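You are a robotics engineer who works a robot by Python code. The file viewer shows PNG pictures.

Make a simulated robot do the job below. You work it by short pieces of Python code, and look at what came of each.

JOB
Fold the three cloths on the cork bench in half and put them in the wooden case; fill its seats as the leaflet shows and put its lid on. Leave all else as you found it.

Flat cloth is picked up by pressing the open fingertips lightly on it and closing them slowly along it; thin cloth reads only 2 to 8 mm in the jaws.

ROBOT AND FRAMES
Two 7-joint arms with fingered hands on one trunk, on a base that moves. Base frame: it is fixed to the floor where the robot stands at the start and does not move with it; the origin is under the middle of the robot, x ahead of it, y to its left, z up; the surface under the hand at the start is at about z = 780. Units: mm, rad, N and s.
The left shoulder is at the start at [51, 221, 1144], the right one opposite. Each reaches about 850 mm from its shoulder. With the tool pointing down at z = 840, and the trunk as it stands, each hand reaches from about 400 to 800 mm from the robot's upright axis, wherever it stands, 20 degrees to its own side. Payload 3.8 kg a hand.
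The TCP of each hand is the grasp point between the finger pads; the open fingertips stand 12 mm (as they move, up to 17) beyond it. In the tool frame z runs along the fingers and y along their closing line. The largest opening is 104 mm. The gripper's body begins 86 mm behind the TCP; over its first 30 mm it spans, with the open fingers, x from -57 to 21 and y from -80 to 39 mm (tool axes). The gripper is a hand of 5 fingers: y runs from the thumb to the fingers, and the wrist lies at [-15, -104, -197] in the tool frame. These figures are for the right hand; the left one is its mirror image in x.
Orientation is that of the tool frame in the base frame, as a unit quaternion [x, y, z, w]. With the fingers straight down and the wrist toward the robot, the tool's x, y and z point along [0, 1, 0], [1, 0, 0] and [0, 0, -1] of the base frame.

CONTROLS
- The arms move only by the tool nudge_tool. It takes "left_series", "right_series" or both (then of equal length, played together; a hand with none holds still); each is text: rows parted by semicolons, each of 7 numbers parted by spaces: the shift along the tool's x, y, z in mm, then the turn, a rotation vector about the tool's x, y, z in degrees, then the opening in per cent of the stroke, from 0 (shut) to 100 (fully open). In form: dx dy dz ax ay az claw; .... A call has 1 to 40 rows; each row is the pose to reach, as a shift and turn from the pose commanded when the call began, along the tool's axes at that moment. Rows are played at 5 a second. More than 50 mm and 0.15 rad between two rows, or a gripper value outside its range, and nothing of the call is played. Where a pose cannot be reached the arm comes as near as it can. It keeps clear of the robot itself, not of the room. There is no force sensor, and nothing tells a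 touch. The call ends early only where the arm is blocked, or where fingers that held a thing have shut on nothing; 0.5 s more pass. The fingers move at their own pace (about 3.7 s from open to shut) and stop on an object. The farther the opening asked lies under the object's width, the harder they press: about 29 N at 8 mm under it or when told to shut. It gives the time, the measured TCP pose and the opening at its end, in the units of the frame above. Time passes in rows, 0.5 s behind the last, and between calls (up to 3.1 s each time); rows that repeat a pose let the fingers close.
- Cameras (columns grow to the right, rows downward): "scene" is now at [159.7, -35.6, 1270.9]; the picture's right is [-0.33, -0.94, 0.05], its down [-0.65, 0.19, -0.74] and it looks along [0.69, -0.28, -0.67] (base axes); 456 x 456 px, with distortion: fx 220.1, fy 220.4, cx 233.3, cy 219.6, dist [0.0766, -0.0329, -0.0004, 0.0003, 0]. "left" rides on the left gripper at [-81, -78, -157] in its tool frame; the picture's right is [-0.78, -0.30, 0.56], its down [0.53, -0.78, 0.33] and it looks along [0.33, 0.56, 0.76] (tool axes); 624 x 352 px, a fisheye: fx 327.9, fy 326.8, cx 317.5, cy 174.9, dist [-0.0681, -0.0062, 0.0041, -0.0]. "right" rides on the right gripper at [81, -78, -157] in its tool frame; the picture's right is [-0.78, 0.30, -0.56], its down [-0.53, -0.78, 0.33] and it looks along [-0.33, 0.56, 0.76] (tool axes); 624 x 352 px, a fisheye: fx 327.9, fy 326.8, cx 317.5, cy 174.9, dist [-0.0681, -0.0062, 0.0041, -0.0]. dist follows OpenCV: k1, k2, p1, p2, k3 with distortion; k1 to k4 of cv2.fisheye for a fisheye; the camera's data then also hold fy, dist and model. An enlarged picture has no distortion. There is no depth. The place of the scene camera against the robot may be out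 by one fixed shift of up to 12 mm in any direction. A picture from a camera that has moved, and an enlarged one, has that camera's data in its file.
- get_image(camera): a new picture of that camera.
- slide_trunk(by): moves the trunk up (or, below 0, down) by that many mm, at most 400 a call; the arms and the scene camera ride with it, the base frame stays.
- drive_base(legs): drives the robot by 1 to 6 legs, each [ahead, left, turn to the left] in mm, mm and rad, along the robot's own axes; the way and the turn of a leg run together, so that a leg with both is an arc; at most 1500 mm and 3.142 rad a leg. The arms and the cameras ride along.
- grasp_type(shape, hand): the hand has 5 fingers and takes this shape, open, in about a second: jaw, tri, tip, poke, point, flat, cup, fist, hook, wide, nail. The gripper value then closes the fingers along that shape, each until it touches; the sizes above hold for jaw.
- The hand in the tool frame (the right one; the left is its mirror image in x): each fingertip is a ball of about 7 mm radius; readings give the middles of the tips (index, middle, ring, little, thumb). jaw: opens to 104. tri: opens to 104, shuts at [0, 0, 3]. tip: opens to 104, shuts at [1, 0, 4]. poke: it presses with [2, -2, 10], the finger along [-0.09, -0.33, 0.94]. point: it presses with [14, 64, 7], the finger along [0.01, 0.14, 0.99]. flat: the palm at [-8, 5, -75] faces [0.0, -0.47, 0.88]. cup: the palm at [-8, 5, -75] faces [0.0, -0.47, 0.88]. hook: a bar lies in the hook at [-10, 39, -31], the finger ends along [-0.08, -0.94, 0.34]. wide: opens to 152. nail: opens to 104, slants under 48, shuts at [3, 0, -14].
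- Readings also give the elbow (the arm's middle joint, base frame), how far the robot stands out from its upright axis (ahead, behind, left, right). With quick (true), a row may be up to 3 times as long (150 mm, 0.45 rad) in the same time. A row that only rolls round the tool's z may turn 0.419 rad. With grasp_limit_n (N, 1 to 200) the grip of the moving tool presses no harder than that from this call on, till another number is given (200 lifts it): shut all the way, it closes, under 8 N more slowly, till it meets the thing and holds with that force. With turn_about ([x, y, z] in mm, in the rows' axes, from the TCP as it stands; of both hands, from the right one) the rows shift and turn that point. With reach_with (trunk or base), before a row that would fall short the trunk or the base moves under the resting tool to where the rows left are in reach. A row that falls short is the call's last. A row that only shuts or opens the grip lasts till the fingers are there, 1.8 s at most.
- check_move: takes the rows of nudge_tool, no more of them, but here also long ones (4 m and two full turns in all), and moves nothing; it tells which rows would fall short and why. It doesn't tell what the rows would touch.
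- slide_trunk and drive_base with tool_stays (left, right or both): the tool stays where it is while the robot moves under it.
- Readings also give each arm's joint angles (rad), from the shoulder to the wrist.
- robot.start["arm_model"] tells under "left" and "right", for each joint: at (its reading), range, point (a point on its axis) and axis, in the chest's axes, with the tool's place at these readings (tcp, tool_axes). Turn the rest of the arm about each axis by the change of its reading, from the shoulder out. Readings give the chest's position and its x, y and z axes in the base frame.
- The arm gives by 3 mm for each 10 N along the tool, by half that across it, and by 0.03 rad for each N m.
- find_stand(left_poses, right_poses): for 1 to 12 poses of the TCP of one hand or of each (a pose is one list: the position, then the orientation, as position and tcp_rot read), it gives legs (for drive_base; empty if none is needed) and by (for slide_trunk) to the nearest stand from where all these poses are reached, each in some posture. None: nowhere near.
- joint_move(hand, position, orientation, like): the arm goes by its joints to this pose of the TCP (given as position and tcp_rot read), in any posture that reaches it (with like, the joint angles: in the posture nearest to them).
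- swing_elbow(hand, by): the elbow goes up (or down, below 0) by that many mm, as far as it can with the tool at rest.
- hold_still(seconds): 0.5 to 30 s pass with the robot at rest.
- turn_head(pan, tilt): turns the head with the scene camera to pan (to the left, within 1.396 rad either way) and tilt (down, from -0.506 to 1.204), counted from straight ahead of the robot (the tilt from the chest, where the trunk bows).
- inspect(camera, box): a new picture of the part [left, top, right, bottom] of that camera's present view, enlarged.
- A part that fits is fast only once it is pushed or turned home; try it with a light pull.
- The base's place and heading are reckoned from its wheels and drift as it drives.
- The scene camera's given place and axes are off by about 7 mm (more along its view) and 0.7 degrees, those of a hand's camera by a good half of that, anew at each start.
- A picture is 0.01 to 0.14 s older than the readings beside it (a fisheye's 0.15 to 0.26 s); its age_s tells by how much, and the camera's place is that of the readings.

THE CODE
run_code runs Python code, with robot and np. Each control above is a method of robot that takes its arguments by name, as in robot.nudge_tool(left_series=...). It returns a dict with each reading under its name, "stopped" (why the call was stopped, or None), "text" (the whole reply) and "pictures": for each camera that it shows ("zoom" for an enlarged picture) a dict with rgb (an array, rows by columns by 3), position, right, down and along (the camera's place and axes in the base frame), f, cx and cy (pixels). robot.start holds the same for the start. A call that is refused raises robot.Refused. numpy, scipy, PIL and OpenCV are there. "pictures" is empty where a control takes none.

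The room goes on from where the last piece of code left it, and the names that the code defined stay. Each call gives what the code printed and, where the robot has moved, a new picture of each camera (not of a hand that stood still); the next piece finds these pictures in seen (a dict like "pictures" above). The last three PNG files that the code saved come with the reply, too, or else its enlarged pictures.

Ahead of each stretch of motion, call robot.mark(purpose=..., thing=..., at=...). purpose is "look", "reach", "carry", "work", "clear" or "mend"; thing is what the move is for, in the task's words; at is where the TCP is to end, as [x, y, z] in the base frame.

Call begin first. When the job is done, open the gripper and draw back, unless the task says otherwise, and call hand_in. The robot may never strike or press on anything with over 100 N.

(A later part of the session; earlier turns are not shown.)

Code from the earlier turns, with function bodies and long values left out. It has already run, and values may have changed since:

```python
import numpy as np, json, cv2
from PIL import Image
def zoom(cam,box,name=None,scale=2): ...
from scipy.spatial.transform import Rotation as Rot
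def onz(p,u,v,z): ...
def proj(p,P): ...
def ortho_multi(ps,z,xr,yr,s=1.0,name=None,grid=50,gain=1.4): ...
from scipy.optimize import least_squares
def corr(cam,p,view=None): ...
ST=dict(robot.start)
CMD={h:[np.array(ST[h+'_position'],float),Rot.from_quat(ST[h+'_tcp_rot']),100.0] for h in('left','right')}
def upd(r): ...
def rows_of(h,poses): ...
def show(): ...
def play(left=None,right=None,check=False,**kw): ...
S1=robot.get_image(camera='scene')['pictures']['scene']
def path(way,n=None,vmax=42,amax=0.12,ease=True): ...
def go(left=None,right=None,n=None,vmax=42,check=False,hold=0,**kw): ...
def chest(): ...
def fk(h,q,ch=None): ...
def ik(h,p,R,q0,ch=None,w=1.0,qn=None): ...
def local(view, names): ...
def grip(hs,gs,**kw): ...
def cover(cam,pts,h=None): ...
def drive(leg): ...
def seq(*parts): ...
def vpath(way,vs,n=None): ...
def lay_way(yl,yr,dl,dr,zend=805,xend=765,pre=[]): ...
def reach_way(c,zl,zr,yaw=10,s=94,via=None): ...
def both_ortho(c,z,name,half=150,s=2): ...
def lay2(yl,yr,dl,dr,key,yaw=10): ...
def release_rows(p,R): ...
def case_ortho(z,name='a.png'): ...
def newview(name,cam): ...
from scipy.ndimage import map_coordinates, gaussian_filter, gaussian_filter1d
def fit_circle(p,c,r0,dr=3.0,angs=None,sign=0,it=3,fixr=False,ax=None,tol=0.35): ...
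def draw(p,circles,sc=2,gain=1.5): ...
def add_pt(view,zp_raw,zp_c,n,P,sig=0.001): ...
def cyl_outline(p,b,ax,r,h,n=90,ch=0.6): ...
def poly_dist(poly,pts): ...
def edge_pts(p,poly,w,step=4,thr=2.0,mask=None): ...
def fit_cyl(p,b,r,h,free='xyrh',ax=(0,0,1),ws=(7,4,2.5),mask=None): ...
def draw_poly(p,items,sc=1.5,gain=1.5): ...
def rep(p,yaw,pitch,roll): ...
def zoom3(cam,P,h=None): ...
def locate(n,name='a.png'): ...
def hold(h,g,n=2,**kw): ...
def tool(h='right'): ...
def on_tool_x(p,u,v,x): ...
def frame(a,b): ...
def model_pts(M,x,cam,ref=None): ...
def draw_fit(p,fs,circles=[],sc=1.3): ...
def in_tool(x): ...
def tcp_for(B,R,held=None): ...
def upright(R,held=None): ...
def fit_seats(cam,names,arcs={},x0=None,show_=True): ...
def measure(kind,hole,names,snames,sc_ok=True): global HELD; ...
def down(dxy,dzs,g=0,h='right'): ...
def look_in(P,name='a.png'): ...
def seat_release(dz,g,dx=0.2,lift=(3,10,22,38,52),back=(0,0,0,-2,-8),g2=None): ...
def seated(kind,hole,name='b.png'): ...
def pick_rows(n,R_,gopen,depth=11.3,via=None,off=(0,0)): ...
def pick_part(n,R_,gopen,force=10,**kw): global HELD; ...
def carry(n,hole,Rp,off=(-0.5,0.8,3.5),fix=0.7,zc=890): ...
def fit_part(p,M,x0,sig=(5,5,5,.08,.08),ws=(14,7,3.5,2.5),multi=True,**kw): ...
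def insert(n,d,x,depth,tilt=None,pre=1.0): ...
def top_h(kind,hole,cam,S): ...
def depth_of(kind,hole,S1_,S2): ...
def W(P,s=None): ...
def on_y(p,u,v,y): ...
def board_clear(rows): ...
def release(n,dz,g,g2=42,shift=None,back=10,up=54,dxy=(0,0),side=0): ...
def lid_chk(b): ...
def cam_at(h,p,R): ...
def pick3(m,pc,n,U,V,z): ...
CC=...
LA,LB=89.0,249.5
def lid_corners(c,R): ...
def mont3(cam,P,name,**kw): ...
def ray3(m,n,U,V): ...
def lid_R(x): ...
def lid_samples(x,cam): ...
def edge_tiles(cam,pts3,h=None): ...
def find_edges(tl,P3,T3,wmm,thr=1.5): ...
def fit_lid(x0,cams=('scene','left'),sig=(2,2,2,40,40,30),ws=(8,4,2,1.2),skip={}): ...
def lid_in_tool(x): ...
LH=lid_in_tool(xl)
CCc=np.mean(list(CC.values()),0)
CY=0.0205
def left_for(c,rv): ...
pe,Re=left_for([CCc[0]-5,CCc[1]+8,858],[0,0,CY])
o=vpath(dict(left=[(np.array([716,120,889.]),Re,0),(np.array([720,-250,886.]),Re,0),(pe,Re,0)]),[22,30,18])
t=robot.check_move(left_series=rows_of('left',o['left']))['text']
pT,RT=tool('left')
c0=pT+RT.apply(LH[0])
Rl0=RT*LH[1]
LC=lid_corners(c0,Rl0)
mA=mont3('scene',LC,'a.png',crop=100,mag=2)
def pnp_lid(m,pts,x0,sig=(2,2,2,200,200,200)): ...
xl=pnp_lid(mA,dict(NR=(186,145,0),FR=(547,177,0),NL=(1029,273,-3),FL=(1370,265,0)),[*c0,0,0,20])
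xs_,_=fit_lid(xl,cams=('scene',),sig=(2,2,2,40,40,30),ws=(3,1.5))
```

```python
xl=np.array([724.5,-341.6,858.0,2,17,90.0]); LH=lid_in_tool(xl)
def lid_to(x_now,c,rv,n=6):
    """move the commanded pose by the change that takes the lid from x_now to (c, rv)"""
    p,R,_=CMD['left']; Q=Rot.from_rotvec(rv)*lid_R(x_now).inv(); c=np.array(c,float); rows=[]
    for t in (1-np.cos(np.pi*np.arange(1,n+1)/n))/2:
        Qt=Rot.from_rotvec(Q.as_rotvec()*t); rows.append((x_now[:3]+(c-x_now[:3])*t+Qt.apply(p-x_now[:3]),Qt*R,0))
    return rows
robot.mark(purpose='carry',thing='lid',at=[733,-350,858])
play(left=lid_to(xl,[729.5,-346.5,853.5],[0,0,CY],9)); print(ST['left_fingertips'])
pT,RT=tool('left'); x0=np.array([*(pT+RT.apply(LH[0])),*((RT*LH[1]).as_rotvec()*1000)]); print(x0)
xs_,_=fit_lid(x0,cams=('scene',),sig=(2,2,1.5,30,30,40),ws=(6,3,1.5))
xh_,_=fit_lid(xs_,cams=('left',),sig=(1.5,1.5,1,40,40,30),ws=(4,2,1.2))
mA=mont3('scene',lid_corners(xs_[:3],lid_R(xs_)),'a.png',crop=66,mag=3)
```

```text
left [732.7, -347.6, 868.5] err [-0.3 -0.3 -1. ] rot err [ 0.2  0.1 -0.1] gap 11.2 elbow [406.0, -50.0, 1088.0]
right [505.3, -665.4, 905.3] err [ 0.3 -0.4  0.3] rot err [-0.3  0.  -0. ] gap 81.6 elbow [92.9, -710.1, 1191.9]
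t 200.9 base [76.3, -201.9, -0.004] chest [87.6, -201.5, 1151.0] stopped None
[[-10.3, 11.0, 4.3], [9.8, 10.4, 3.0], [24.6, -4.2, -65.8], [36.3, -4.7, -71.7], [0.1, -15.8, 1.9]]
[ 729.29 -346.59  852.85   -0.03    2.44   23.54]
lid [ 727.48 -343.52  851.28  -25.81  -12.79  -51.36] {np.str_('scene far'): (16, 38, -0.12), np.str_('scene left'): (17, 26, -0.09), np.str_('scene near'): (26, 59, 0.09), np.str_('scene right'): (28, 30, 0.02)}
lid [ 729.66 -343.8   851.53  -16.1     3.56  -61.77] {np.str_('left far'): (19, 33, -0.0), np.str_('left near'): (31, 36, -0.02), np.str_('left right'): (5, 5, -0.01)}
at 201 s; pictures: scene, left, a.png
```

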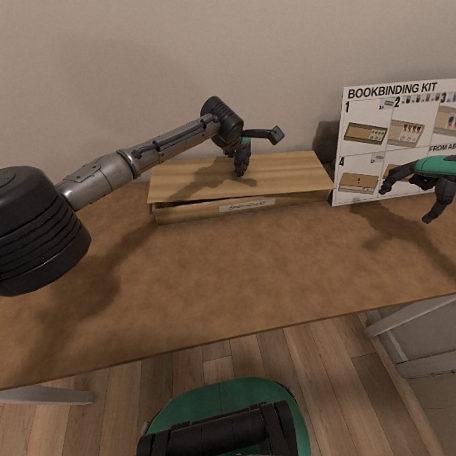

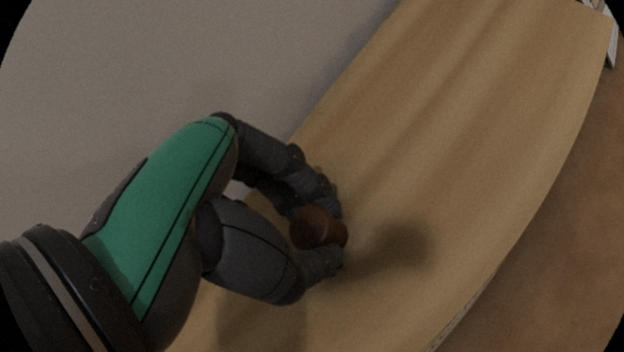

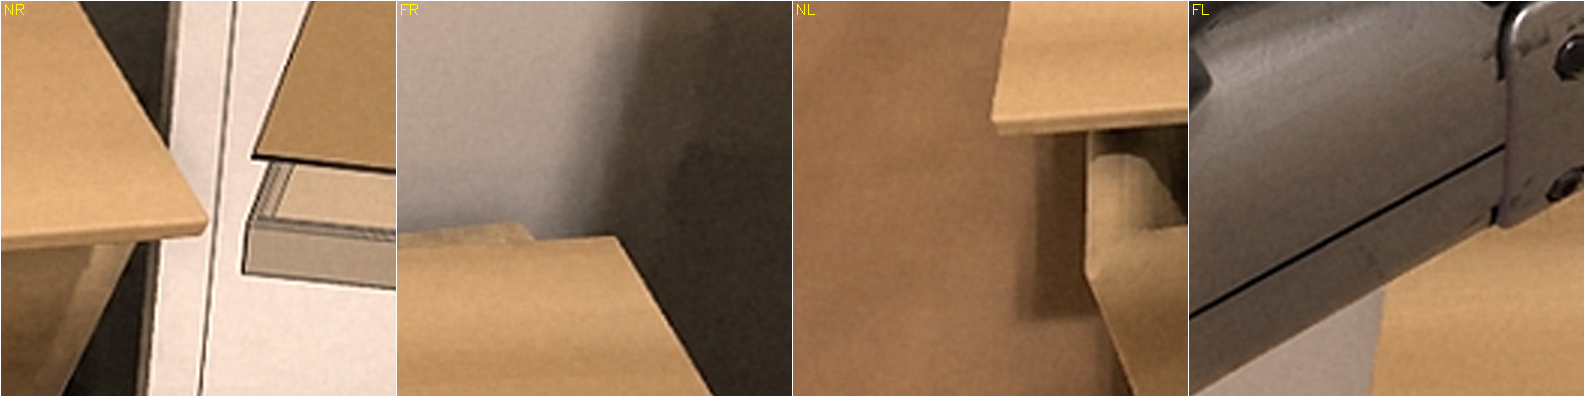

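```python
xl=pnp_lid(mA,dict(NR=(206,219,0),FR=(617,237,0),NL=(993,120,0)),[729.5,-346,852.5,0,0,-60],sig=(2,2,1.5,200,200,200))
xs_,_=fit_lid(xl,cams=('scene',),sig=(2,2,1.5,30,30,40),ws=(3,1.5))
xh_,_=fit_lid(xs_,cams=('left',),sig=(1.5,1.5,1,40,40,30),ws=(4,2,1.2))
print({n:v.round(1) for n,v in lid_corners(xs_[:3],lid_R(xs_)).items()})
# where is the wall: the line where the bench meets it, in the scene picture
zw=corr('scene',zoom('scene',[60,150,150,240],'b.png',2))
zk=zoom3('left',xs_[:3]+[0,0,14],60); Image.fromarray(draw(zk,[],1.3,2.2)).save('a.png')
```

```text
pnp [ 730.44 -347.01  851.35   -6.85   10.74  -73.49] res 0.14014226468998459
lid [ 728.6  -347.11  853.12   -0.45    3.99  -66.27] {np.str_('scene far'): (49, 58, -0.03), np.str_('scene left'): (25, 27, 0.04), np.str_('scene near'): (69, 70, -0.03), np.str_('scene right'): (29, 30, -0.01)}
lid [ 729.71 -347.13  853.18    0.35    0.63  -62.24] {np.str_('left far'): (28, 32, -0.0), np.str_('left near'): (32, 36, -0.07), np.str_('left right'): (6, 6, 0.01)}
{'NR': array([ 623.3, -590.2,  853.6]), 'FR': array([ 800.9, -602. ,  852.9]), 'NL': array([656.3, -92.3, 853.3]), 'FL': array([ 833.9, -104.1,  852.6])}
at 201 s; pictures: b.png, a.png
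```

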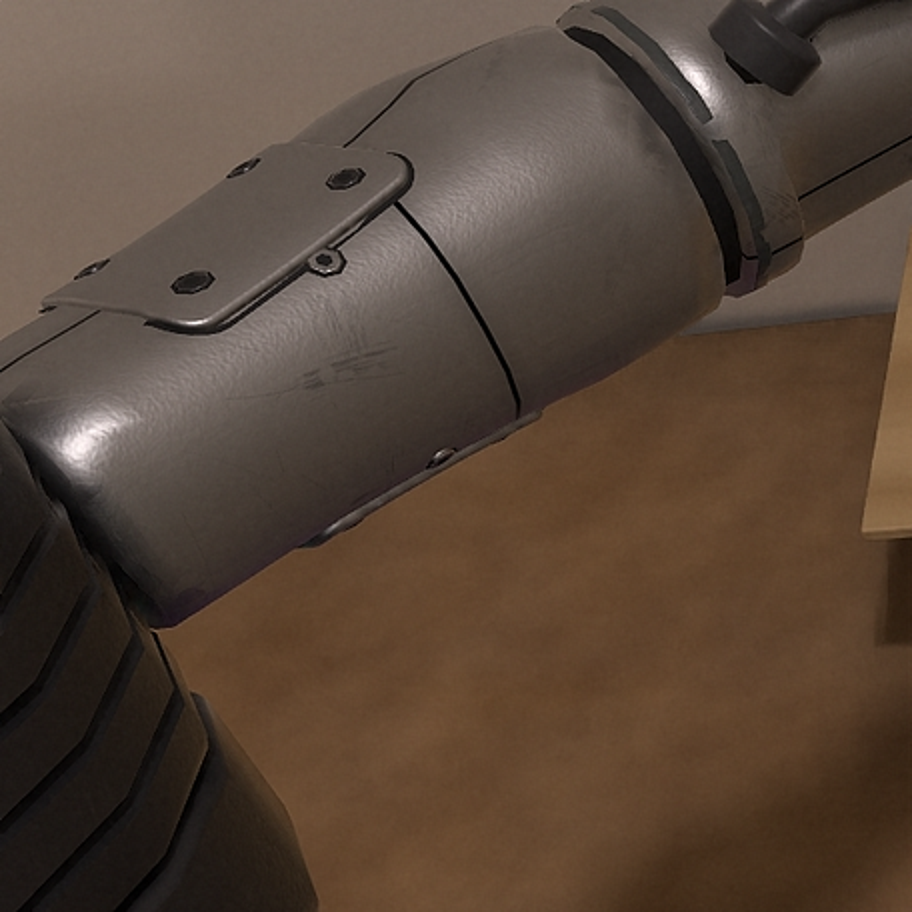

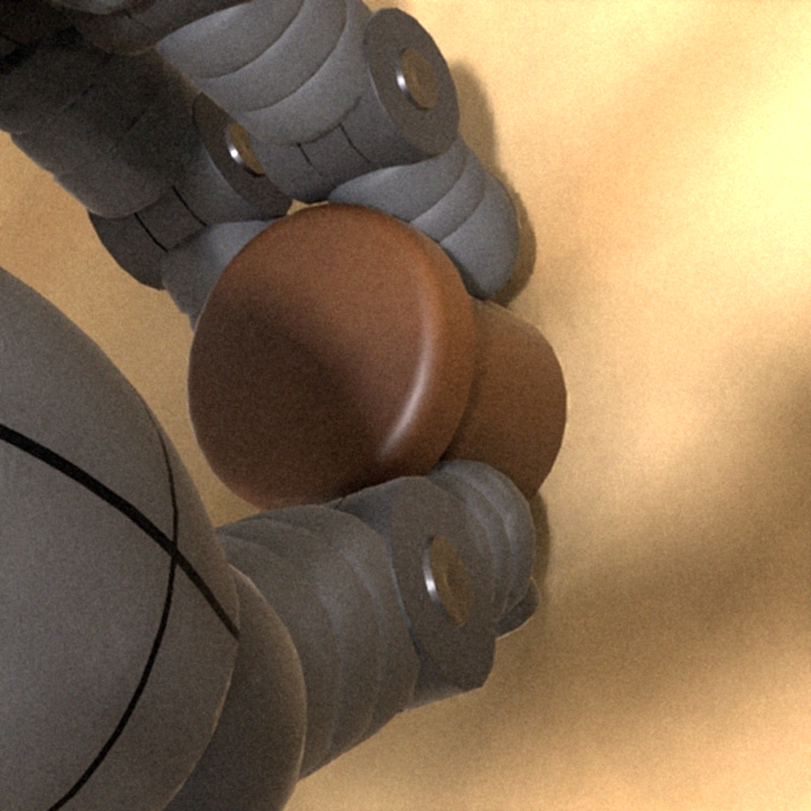

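```python
print('bench far edge',onz(zw,700/2,334/2,779.6),onz(zw,880/2,314/2,779.6))
S1c=corr('scene',S1,'S1')
a=zoom3('scene',lid_corners(xs_[:3],lid_R(xs_))['FL'],38); b=zoom3('scene',lid_corners(xs_[:3],lid_R(xs_))['NR'],38)
Image.fromarray(np.hstack([draw(a,[],1.5),draw(b,[],1.5)])).save('a.png')
Image.fromarray(S1['rgb'][170:260,0:150]).resize((1200,720),Image.BICUBIC).save('b.png')
```

```text
bench far edge [826.6  -15.72 779.6 ] [826.81 -70.23 779.6 ]
at 201 s; pictures: a.png, b.png
```

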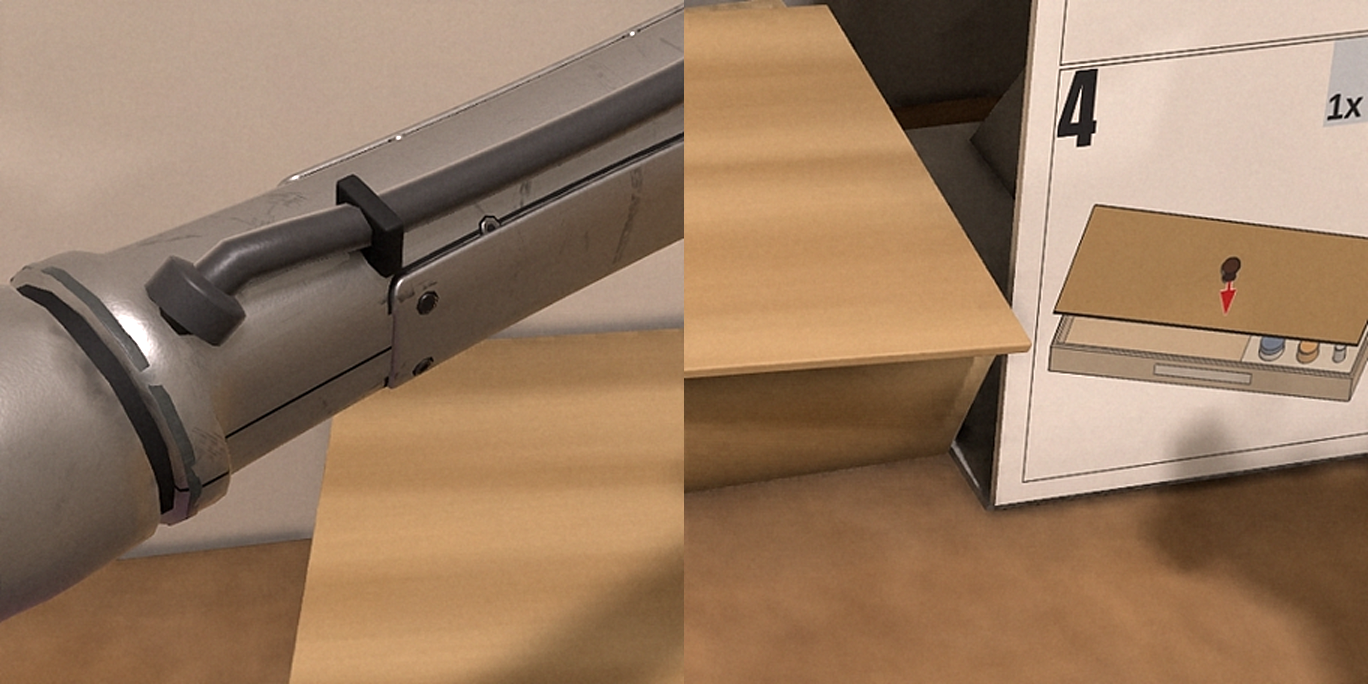

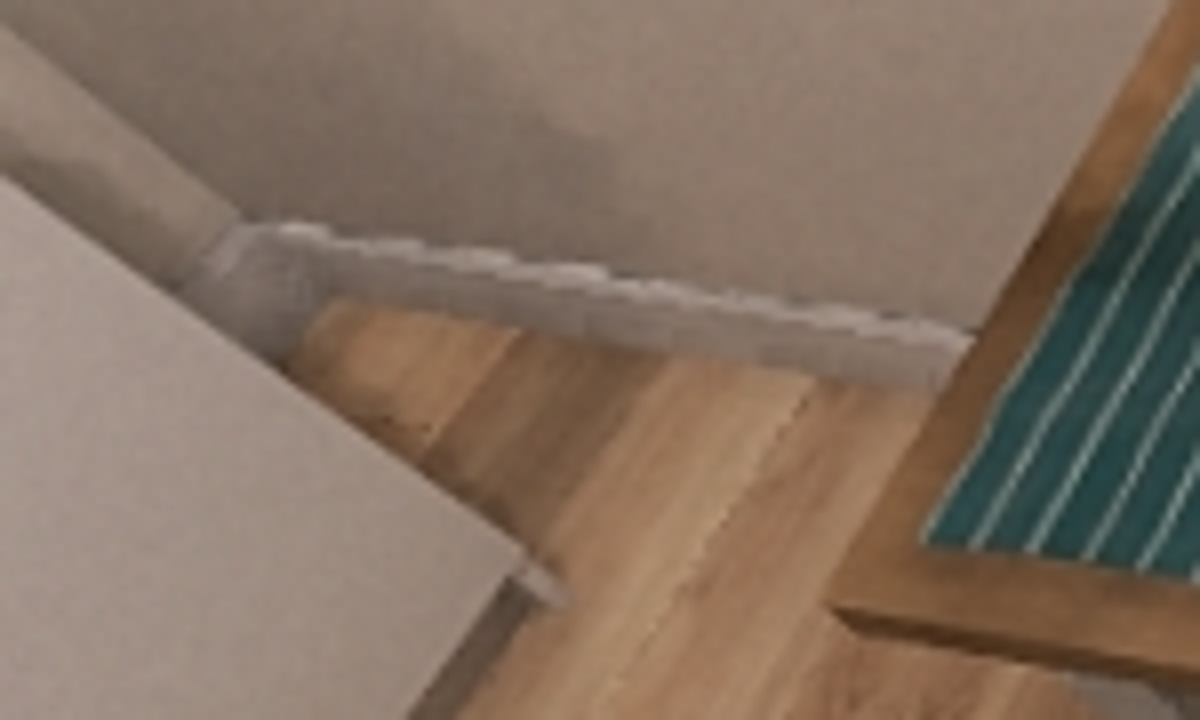

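```python
xl=np.array([729.0,-347.1,853.1,0,2,-64.5]); LH=lid_in_tool(xl)
robot.mark(purpose='mend',thing='lid',at=[733,-348,869])
play(left=lid_to(xl,[729.0,-347.5,853.1],[0,0,-0.0245],12)); print(ST['left_fingertips'])
def lid_now(yaws=(-65,-25,20,55,90),z=None):
    pT,RT=tool('left'); c=pT+RT.apply(LH[0]); rv=(RT*LH[1]).as_rotvec()*1000
    im=corr('scene',robot.inspect(camera='scene',box=[135,125,345,235])['pictures']['zoom']); g=gaussian_filter(im['rgb'].astype(float),(1,1,0)); best=None
    for yw in np.arange(-90,110,3.):
        x=np.array([*c,rv[0],rv[1],yw]); P,T,G=lid_samples(x,im['position']); k=(G=='near')|(G=='far'); Pw=lid_R(x).apply(P[k])+c; uv=proj(im,Pw)
        smp=lambda q: np.stack([map_coordinates(g[...,ch],[q[:,1],q[:,0]],order=1) for ch in range(3)],1)
        s=np.minimum(np.linalg.norm(smp(uv+[0,2])-smp(uv-[0,2]),axis=1),40).mean()
        if best is None or s>best[0]: best=(s,x)
    print('coarse yaw',best[1][5],'hand says',rv[2].round(1))
    xs,_=fit_lid(best[1],cams=('scene',),sig=(2,2,1.5,30,30,40),ws=(4,2.5,1.5))
    xh,_=fit_lid(xs,cams=('left',),sig=(1.5,1.5,1,40,40,30),ws=(4,2,1.2))
    mont3('scene',lid_corners(xs[:3],lid_R(xs)),'a.png',crop=66,mag=3)
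    return xs,xh
xs_,xh_=lid_now()
```

```text
left [733.6, -347.5, 868.6] err [ 0.6  0.  -0.9] rot err [ 0.1 -0.1 -0.3] gap 11.2 elbow [405.9, -51.9, 1089.1]
right [505.4, -665.4, 905.2] err [ 0.4 -0.4  0.2] rot err [-0.3  0.  -0. ] gap 81.6 elbow [92.9, -710.1, 1191.9]
t 203.4 base [76.3, -201.9, -0.004] chest [87.6, -201.5, 1151.0] stopped None
[[-10.3, 11.0, 4.3], [9.8, 10.4, 3.0], [24.6, -4.2, -65.8], [36.3, -4.7, -71.7], [0.1, -15.8, 1.9]]
coarse yaw -39.0 hand says -26.7
lid [ 729.46 -347.3   853.37   -1.89    0.05  -37.5 ] {np.str_('scene far'): (55, 57, 0.0), np.str_('scene left'): (24, 26, 0.02), np.str_('scene near'): (70, 70, -0.02), np.str_('scene right'): (30, 30, 0.03)}
lid [ 730.19 -347.44  853.54    2.58   -4.23  -27.86] {np.str_('left far'): (34, 35, 0.02), np.str_('left near'): (29, 36, 0.01), np.str_('left right'): (6, 6, -0.0)}
at 203 s; pictures: scene, a.png
```

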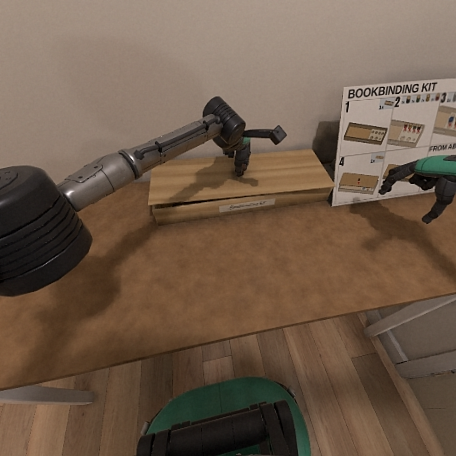

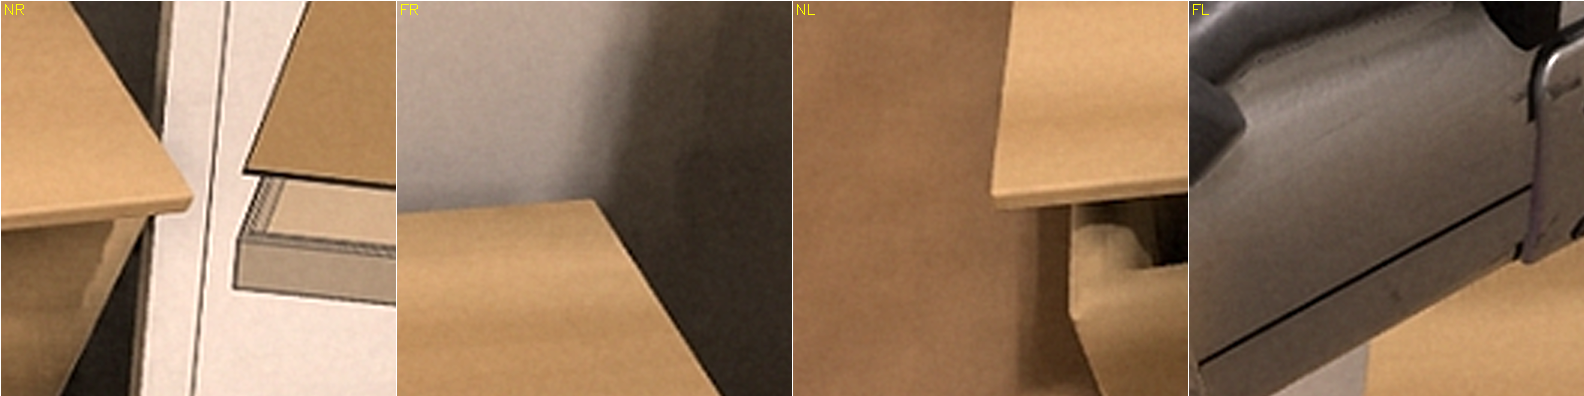

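```python
def quick_yaw():
    pT,RT=tool('left'); c=xs_[:3]; rv=xs_[3:5]
    im=corr('scene',robot.inspect(camera='scene',box=[135,125,345,235])['pictures']['zoom']); g=gaussian_filter(im['rgb'].astype(float),(1,1,0)); S=[]; Y=np.arange(-90,110,1.)
    for yw in Y:
        x=np.array([*c,rv[0],rv[1],yw]); P,T,G=lid_samples(x,im['position']); k=(G=='near')|(G=='far'); uv=proj(im,lid_R(x).apply(P[k])+c)
        smp=lambda q: np.stack([map_coordinates(g[...,ch],[q[:,1],q[:,0]],order=1) for ch in range(3)],1)
        S.append(np.minimum(np.linalg.norm(smp(uv+[0,1])-smp(uv-[0,1]),axis=1),60).mean())
    return Y[np.argmax(S)]
print(ST['clock'],quick_yaw())
for i in range(6):
    r=robot.hold_still(seconds=0.5); upd(r); print(ST['clock'],quick_yaw(),ST['left_fingertips'][:2],ST['left_fingertips'][4])
_=zoom('scene',[135,125,345,235],'a.png',2)
```

```text
203.4 -36.0
203.9 -38.0 [[-10.3, 11.0, 4.3], [9.8, 10.4, 3.0]] [0.1, -15.8, 1.9]
204.4 -23.0 [[-10.3, 11.0, 4.3], [9.8, 10.4, 3.0]] [-0.8, -15.5, 1.9]
204.9 -5.0 [[-10.3, 11.0, 4.3], [9.8, 10.4, 3.0]] [-0.8, -15.5, 1.9]
205.4 -9.0 [[-10.3, 11.0, 4.3], [9.8, 10.4, 3.0]] [-0.8, -15.5, 1.9]
206.0 -8.0 [[-10.3, 11.0, 4.3], [9.8, 10.4, 3.0]] [-0.8, -15.5, 1.9]
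206.5 -9.0 [[-10.3, 11.0, 4.3], [9.8, 10.4, 3.0]] [-0.8, -15.5, 1.9]
at 206 s; pictures: scene, a.png
```

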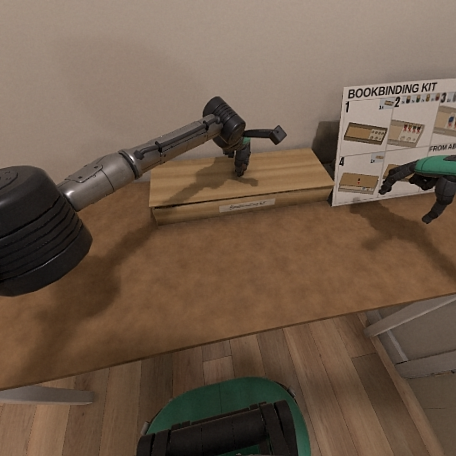

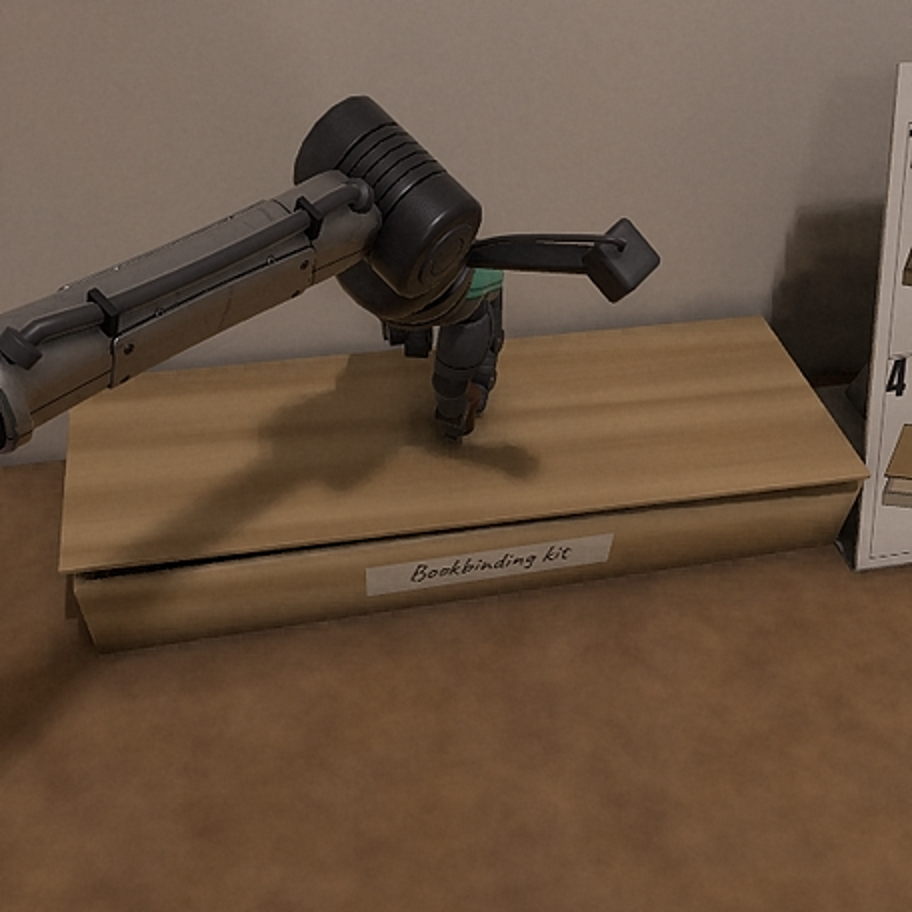

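```python
xs_,_=fit_lid([*xs_[:5],-8.5],cams=('scene',),sig=(2,2,1.5,30,30,40),ws=(3,1.5))
xh_,_=fit_lid(xs_,cams=('left',),sig=(1.5,1.5,1,40,40,30),ws=(3,1.5))
xl=xs_.copy(); xl[0]=(xs_[0]*2+xh_[0])/3; xl[3:5]=(xs_[3:5]+xh_[3:5])/2; LH=lid_in_tool(xl)
robot.mark(purpose='carry',thing='lid',at=[736,-350.5,858])
play(left=lid_to(xl,[732.2,-350.2,850.8],[0,0,CY],12)); print(ST['left_fingertips'])
xs_,xh_=lid_now()
```

```text
lid [ 729.37 -347.59  853.29   -0.93   -3.38   -8.26] {np.str_('scene far'): (56, 60, 0.0), np.str_('scene left'): (25, 28, 0.03), np.str_('scene near'): (69, 70, -0.03), np.str_('scene right'): (30, 30, -0.0)}
lid [ 729.9  -347.68  853.52    0.8    -6.43   -0.84] {np.str_('left far'): (27, 31, -0.01), np.str_('left near'): (25, 36, 0.06), np.str_('left right'): (3, 4, -0.0)}
left [735.3, -350.1, 867.3] err [-0.4 -0.   0.3] rot err [0.3 0.1 0.1] gap 11.3 elbow [402.9, -64.0, 1089.9]
right [505.0, -665.4, 905.4] err [ 0.  -0.4  0.4] rot err [-0.2 -0.  -0. ] gap 81.6 elbow [92.9, -710.1, 1191.9]
t 208.9 base [76.3, -201.9, -0.004] chest [87.1, -201.9, 1150.9] stopped None
[[-10.3, 11.0, 4.3], [9.8, 10.4, 3.0], [24.6, -4.2, -65.8], [36.3, -4.7, -71.7], [-0.5, -16.5, 1.4]]
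coarse yaw 0.0 hand says 26.1
lid [ 730.97 -350.01  851.99   -0.33   -1.17   -1.92] {np.str_('scene far'): (53, 58, 0.01), np.str_('scene left'): (24, 26, 0.02), np.str_('scene near'): (70, 70, -0.02), np.str_('scene right'): (29, 30, 0.01)}
lid [ 729.85 -350.77  853.28   10.15   -9.24   13.2 ] {np.str_('left far'): (31, 34, 0.0), np.str_('left left'): (1, 1, 0.45), np.str_('left near'): (30, 36, -0.0), np.str_('left right'): (6, 6, -0.05)}
at 209 s; pictures: scene, a.png
```

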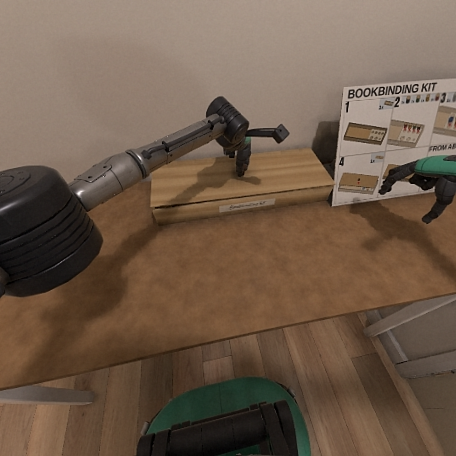

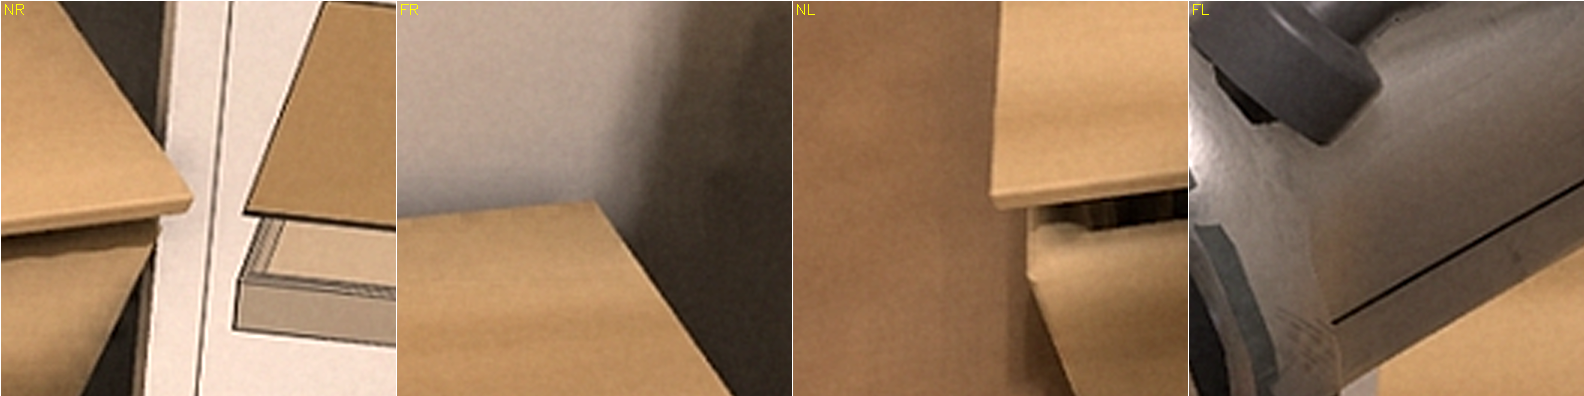

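```python
for i in range(4):
    r=robot.hold_still(seconds=0.5); upd(r); print(ST['clock'],quick_yaw(),ST['left_fingertips'][:2],ST['left_fingertips'][4])
xs_,xh_=lid_now()
```

```text
209.4 1.0 [[-10.3, 11.0, 4.3], [9.8, 10.4, 3.0]] [-0.5, -16.5, 1.4]
209.9 3.0 [[-10.3, 11.0, 4.3], [9.8, 10.4, 3.0]] [-0.5, -16.5, 1.4]
210.4 3.0 [[-10.3, 11.0, 4.3], [9.8, 10.4, 3.0]] [-0.5, -16.5, 1.4]
210.9 4.0 [[-10.3, 11.0, 4.3], [9.8, 10.4, 3.0]] [-0.5, -16.5, 1.4]
coarse yaw 9.0 hand says 26.1
lid [ 730.89 -350.19  851.95   -0.16   -1.32    4.06] {np.str_('scene far'): (55, 58, -0.0), np.str_('scene left'): (24, 25, 0.03), np.str_('scene near'): (70, 70, -0.07), np.str_('scene right'): (29, 30, -0.01)}
lid [ 730.03 -350.38  852.33   -1.24  -18.87    6.19] {np.str_('left far'): (29, 35, -0.01), np.str_('left near'): (19, 35, 0.13), np.str_('left right'): (4, 5, 0.02)}
at 211 s; pictures: scene, a.png
```

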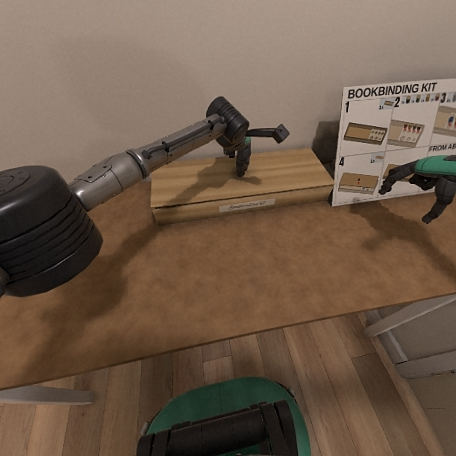

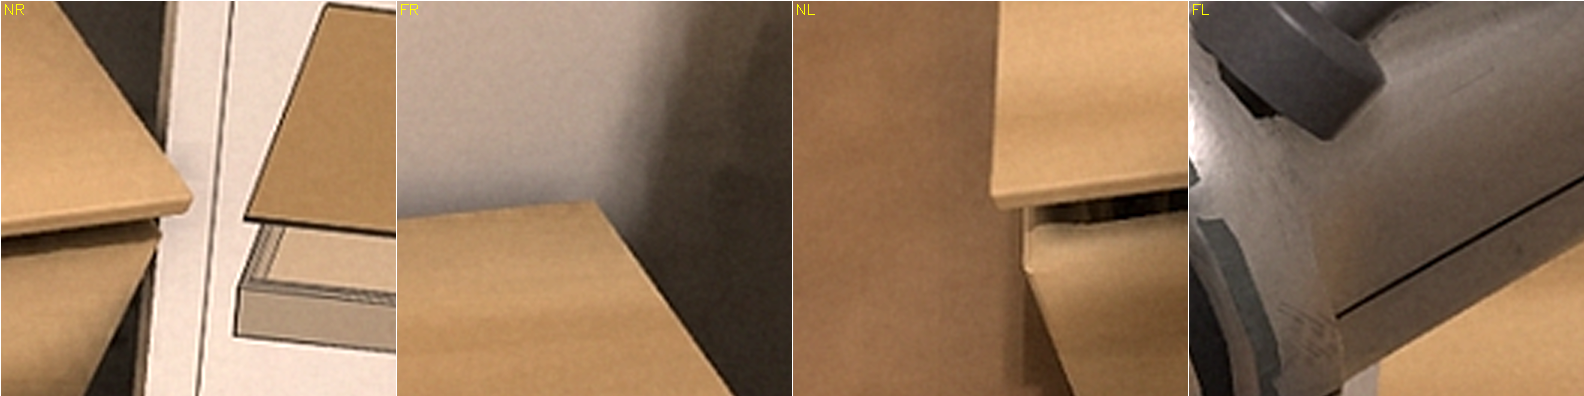

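```python
xl=xs_.copy(); xl[3:5]=[0,-3]; xl[5]=4.5; LH=lid_in_tool(xl)
robot.mark(purpose='carry',thing='lid',at=[736,-350.4,858])
play(left=lid_to(xl,[732.0,-350.3,850.6],[0,0,0.020],9)+[]); 
r=robot.hold_still(seconds=1.0); upd(r); print(ST['left_fingertips'])
xs_,xh_=lid_now()
def front_view(name='b.png'):
    pts=[[645,y,845] for y in(-400,-470,-540,-590)]
    ps=cover('left',pts,52); a=ortho_multi(ps,xs_[2],(610,670),(-620,-370),5.5,None,grid=10,gain=2.0)
    b=ortho_multi(ps,779.6,(610,670),(-620,-370),5.5,None,grid=10,gain=2.0); Image.fromarray(np.vstack([a,b])).save(name)
front_view()
```

```text
left [737.5, -349.9, 864.9] err [ 0.6  0.2 -0.7] rot err [-0.1 -0.2  0.2] gap 11.3 elbow [402.1, -65.1, 1089.0]
right [505.2, -665.3, 905.4] err [ 0.2 -0.3  0.4] rot err [-0.2 -0.  -0. ] gap 81.6 elbow [92.9, -710.1, 1191.9]
t 213.5 base [76.3, -201.9, -0.004] chest [87.3, -201.7, 1150.9] stopped None
[[-10.3, 11.0, 4.3], [9.8, 10.4, 3.0], [24.6, -4.2, -65.8], [36.3, -4.7, -71.7], [-0.3, -15.4, 2.6]]
coarse yaw 39.0 hand says 21.6
lid [ 731.9  -350.38  850.12    2.03  -35.61   24.61] {np.str_('scene far'): (54, 59, -0.02), np.str_('scene left'): (23, 25, -0.0), np.str_('scene near'): (51, 70, 0.02), np.str_('scene right'): (29, 30, -0.01)}
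lid [ 735.14 -349.46  849.46   -2.95  -27.35   22.73] {np.str_('left far'): (34, 40, -0.0), np.str_('left near'): (36, 36, -0.02), np.str_('left right'): (7, 7, 0.04)}
at 215 s; pictures: scene, a.png, b.png
```

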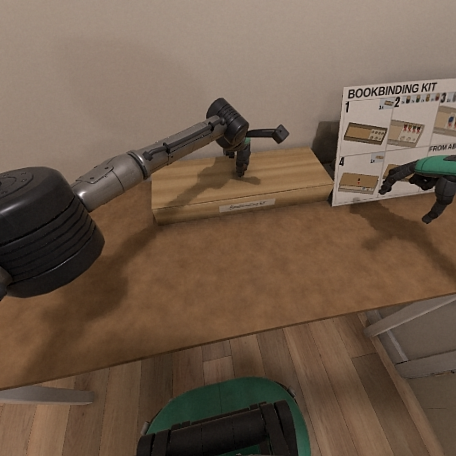

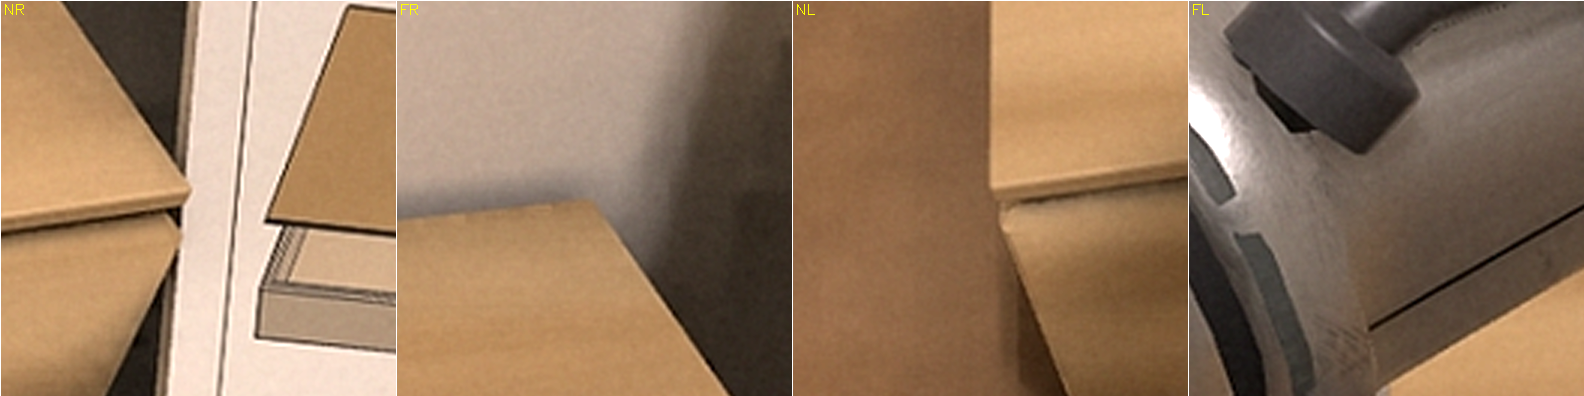

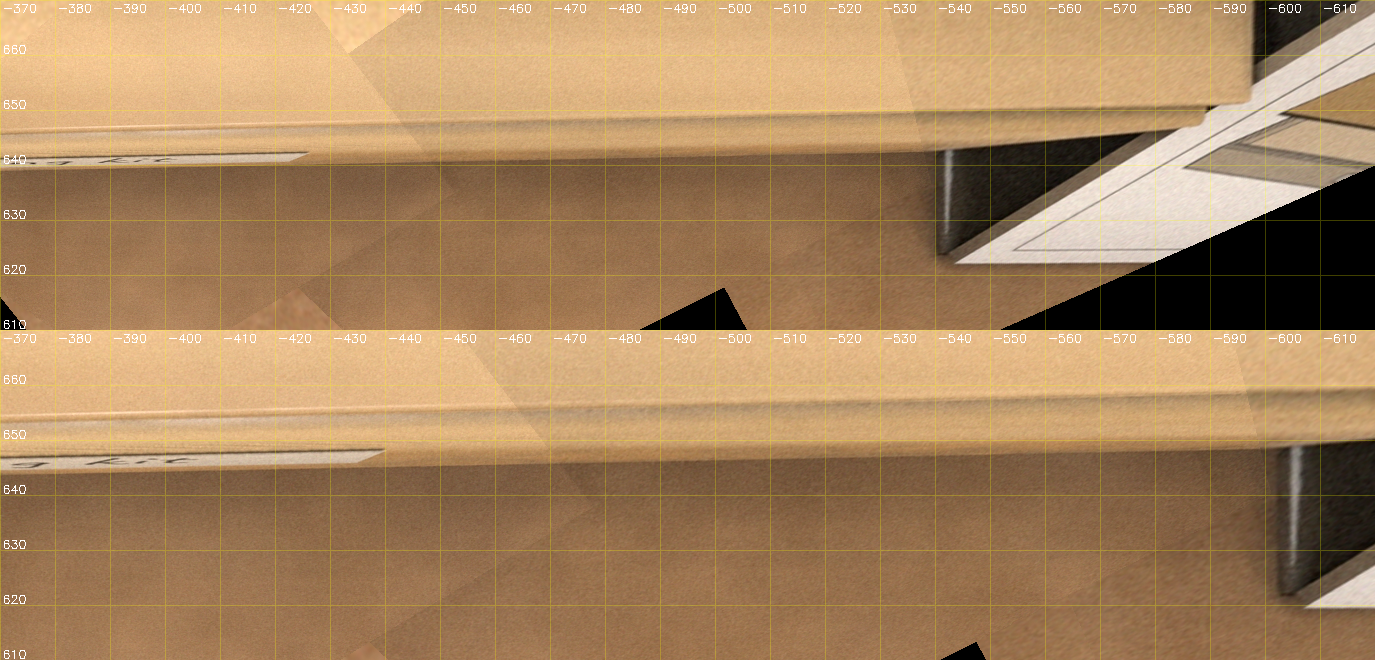

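```python
import inspect as _i
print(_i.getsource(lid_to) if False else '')
show()
xs_,xh_=lid_now()
print(xs_,xh_)
front_view()
```

```text
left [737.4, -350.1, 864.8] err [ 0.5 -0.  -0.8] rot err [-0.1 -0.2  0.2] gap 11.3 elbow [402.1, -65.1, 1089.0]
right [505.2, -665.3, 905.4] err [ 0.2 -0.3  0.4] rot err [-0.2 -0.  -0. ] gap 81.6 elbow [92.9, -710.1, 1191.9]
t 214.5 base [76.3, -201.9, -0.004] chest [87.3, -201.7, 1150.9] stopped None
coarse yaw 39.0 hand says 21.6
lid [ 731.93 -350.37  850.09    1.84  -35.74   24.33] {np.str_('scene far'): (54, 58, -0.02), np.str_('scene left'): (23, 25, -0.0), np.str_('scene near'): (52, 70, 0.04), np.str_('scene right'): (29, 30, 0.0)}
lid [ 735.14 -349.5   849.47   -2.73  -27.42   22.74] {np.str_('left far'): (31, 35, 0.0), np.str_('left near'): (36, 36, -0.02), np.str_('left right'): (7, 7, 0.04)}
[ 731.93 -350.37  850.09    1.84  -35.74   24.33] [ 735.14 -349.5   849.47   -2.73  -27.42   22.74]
at 215 s; pictures: a.png, b.png
```

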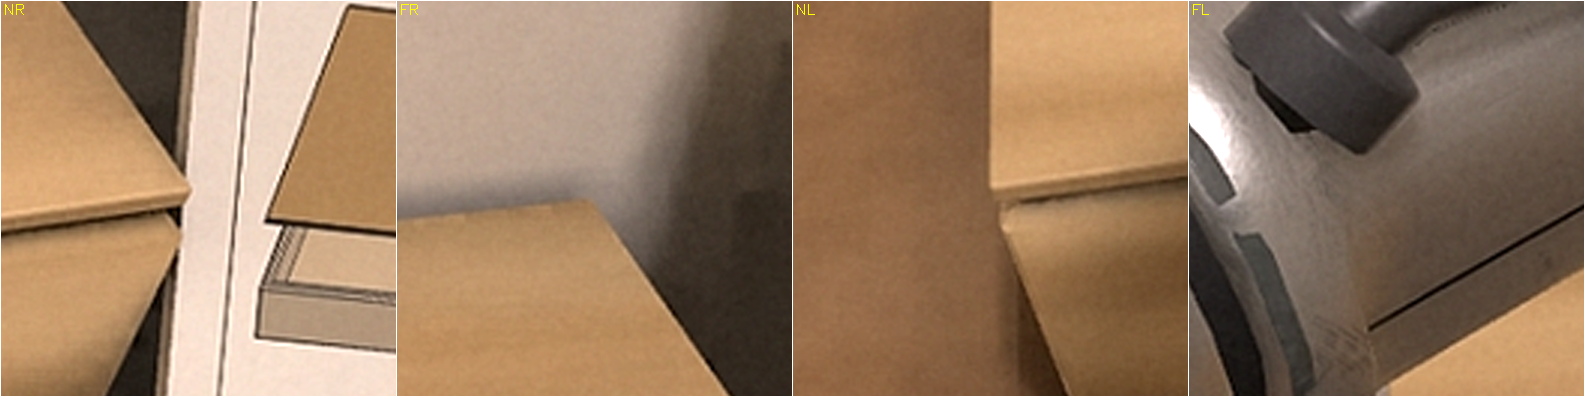

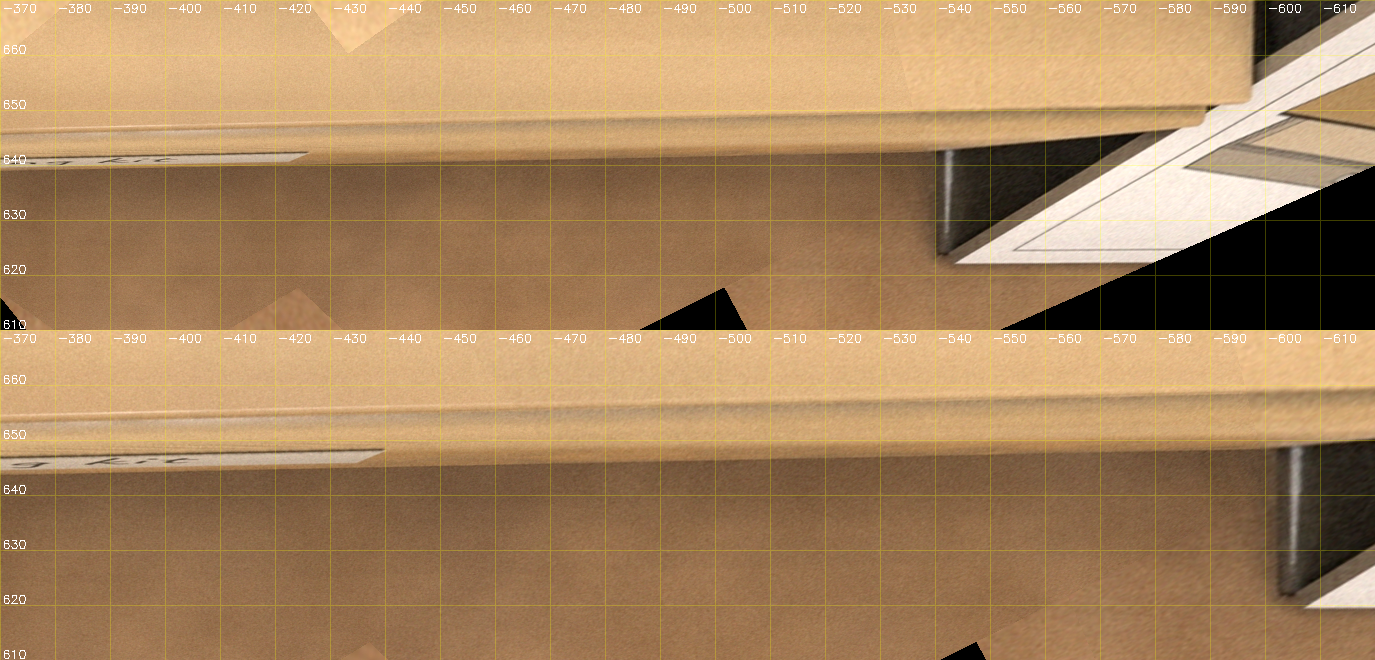

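```python
from PIL import Image
ims=[]
for c in ['scene','left','right']:
    p=robot.get_image(camera=c)['pictures'][c]
    im=Image.fromarray(p['rgb']); im=im.resize((im.width*2,im.height*2),Image.LANCZOS); im.save(f'{c}_now.png')
print(CMD['left'][0],CMD['left'][1].as_rotvec())
```

```text
[ 736.89 -350.09  865.63] [2.55 1.76 0.02]
at 215 s; pictures: scene_now.png, left_now.png, right_now.png
```

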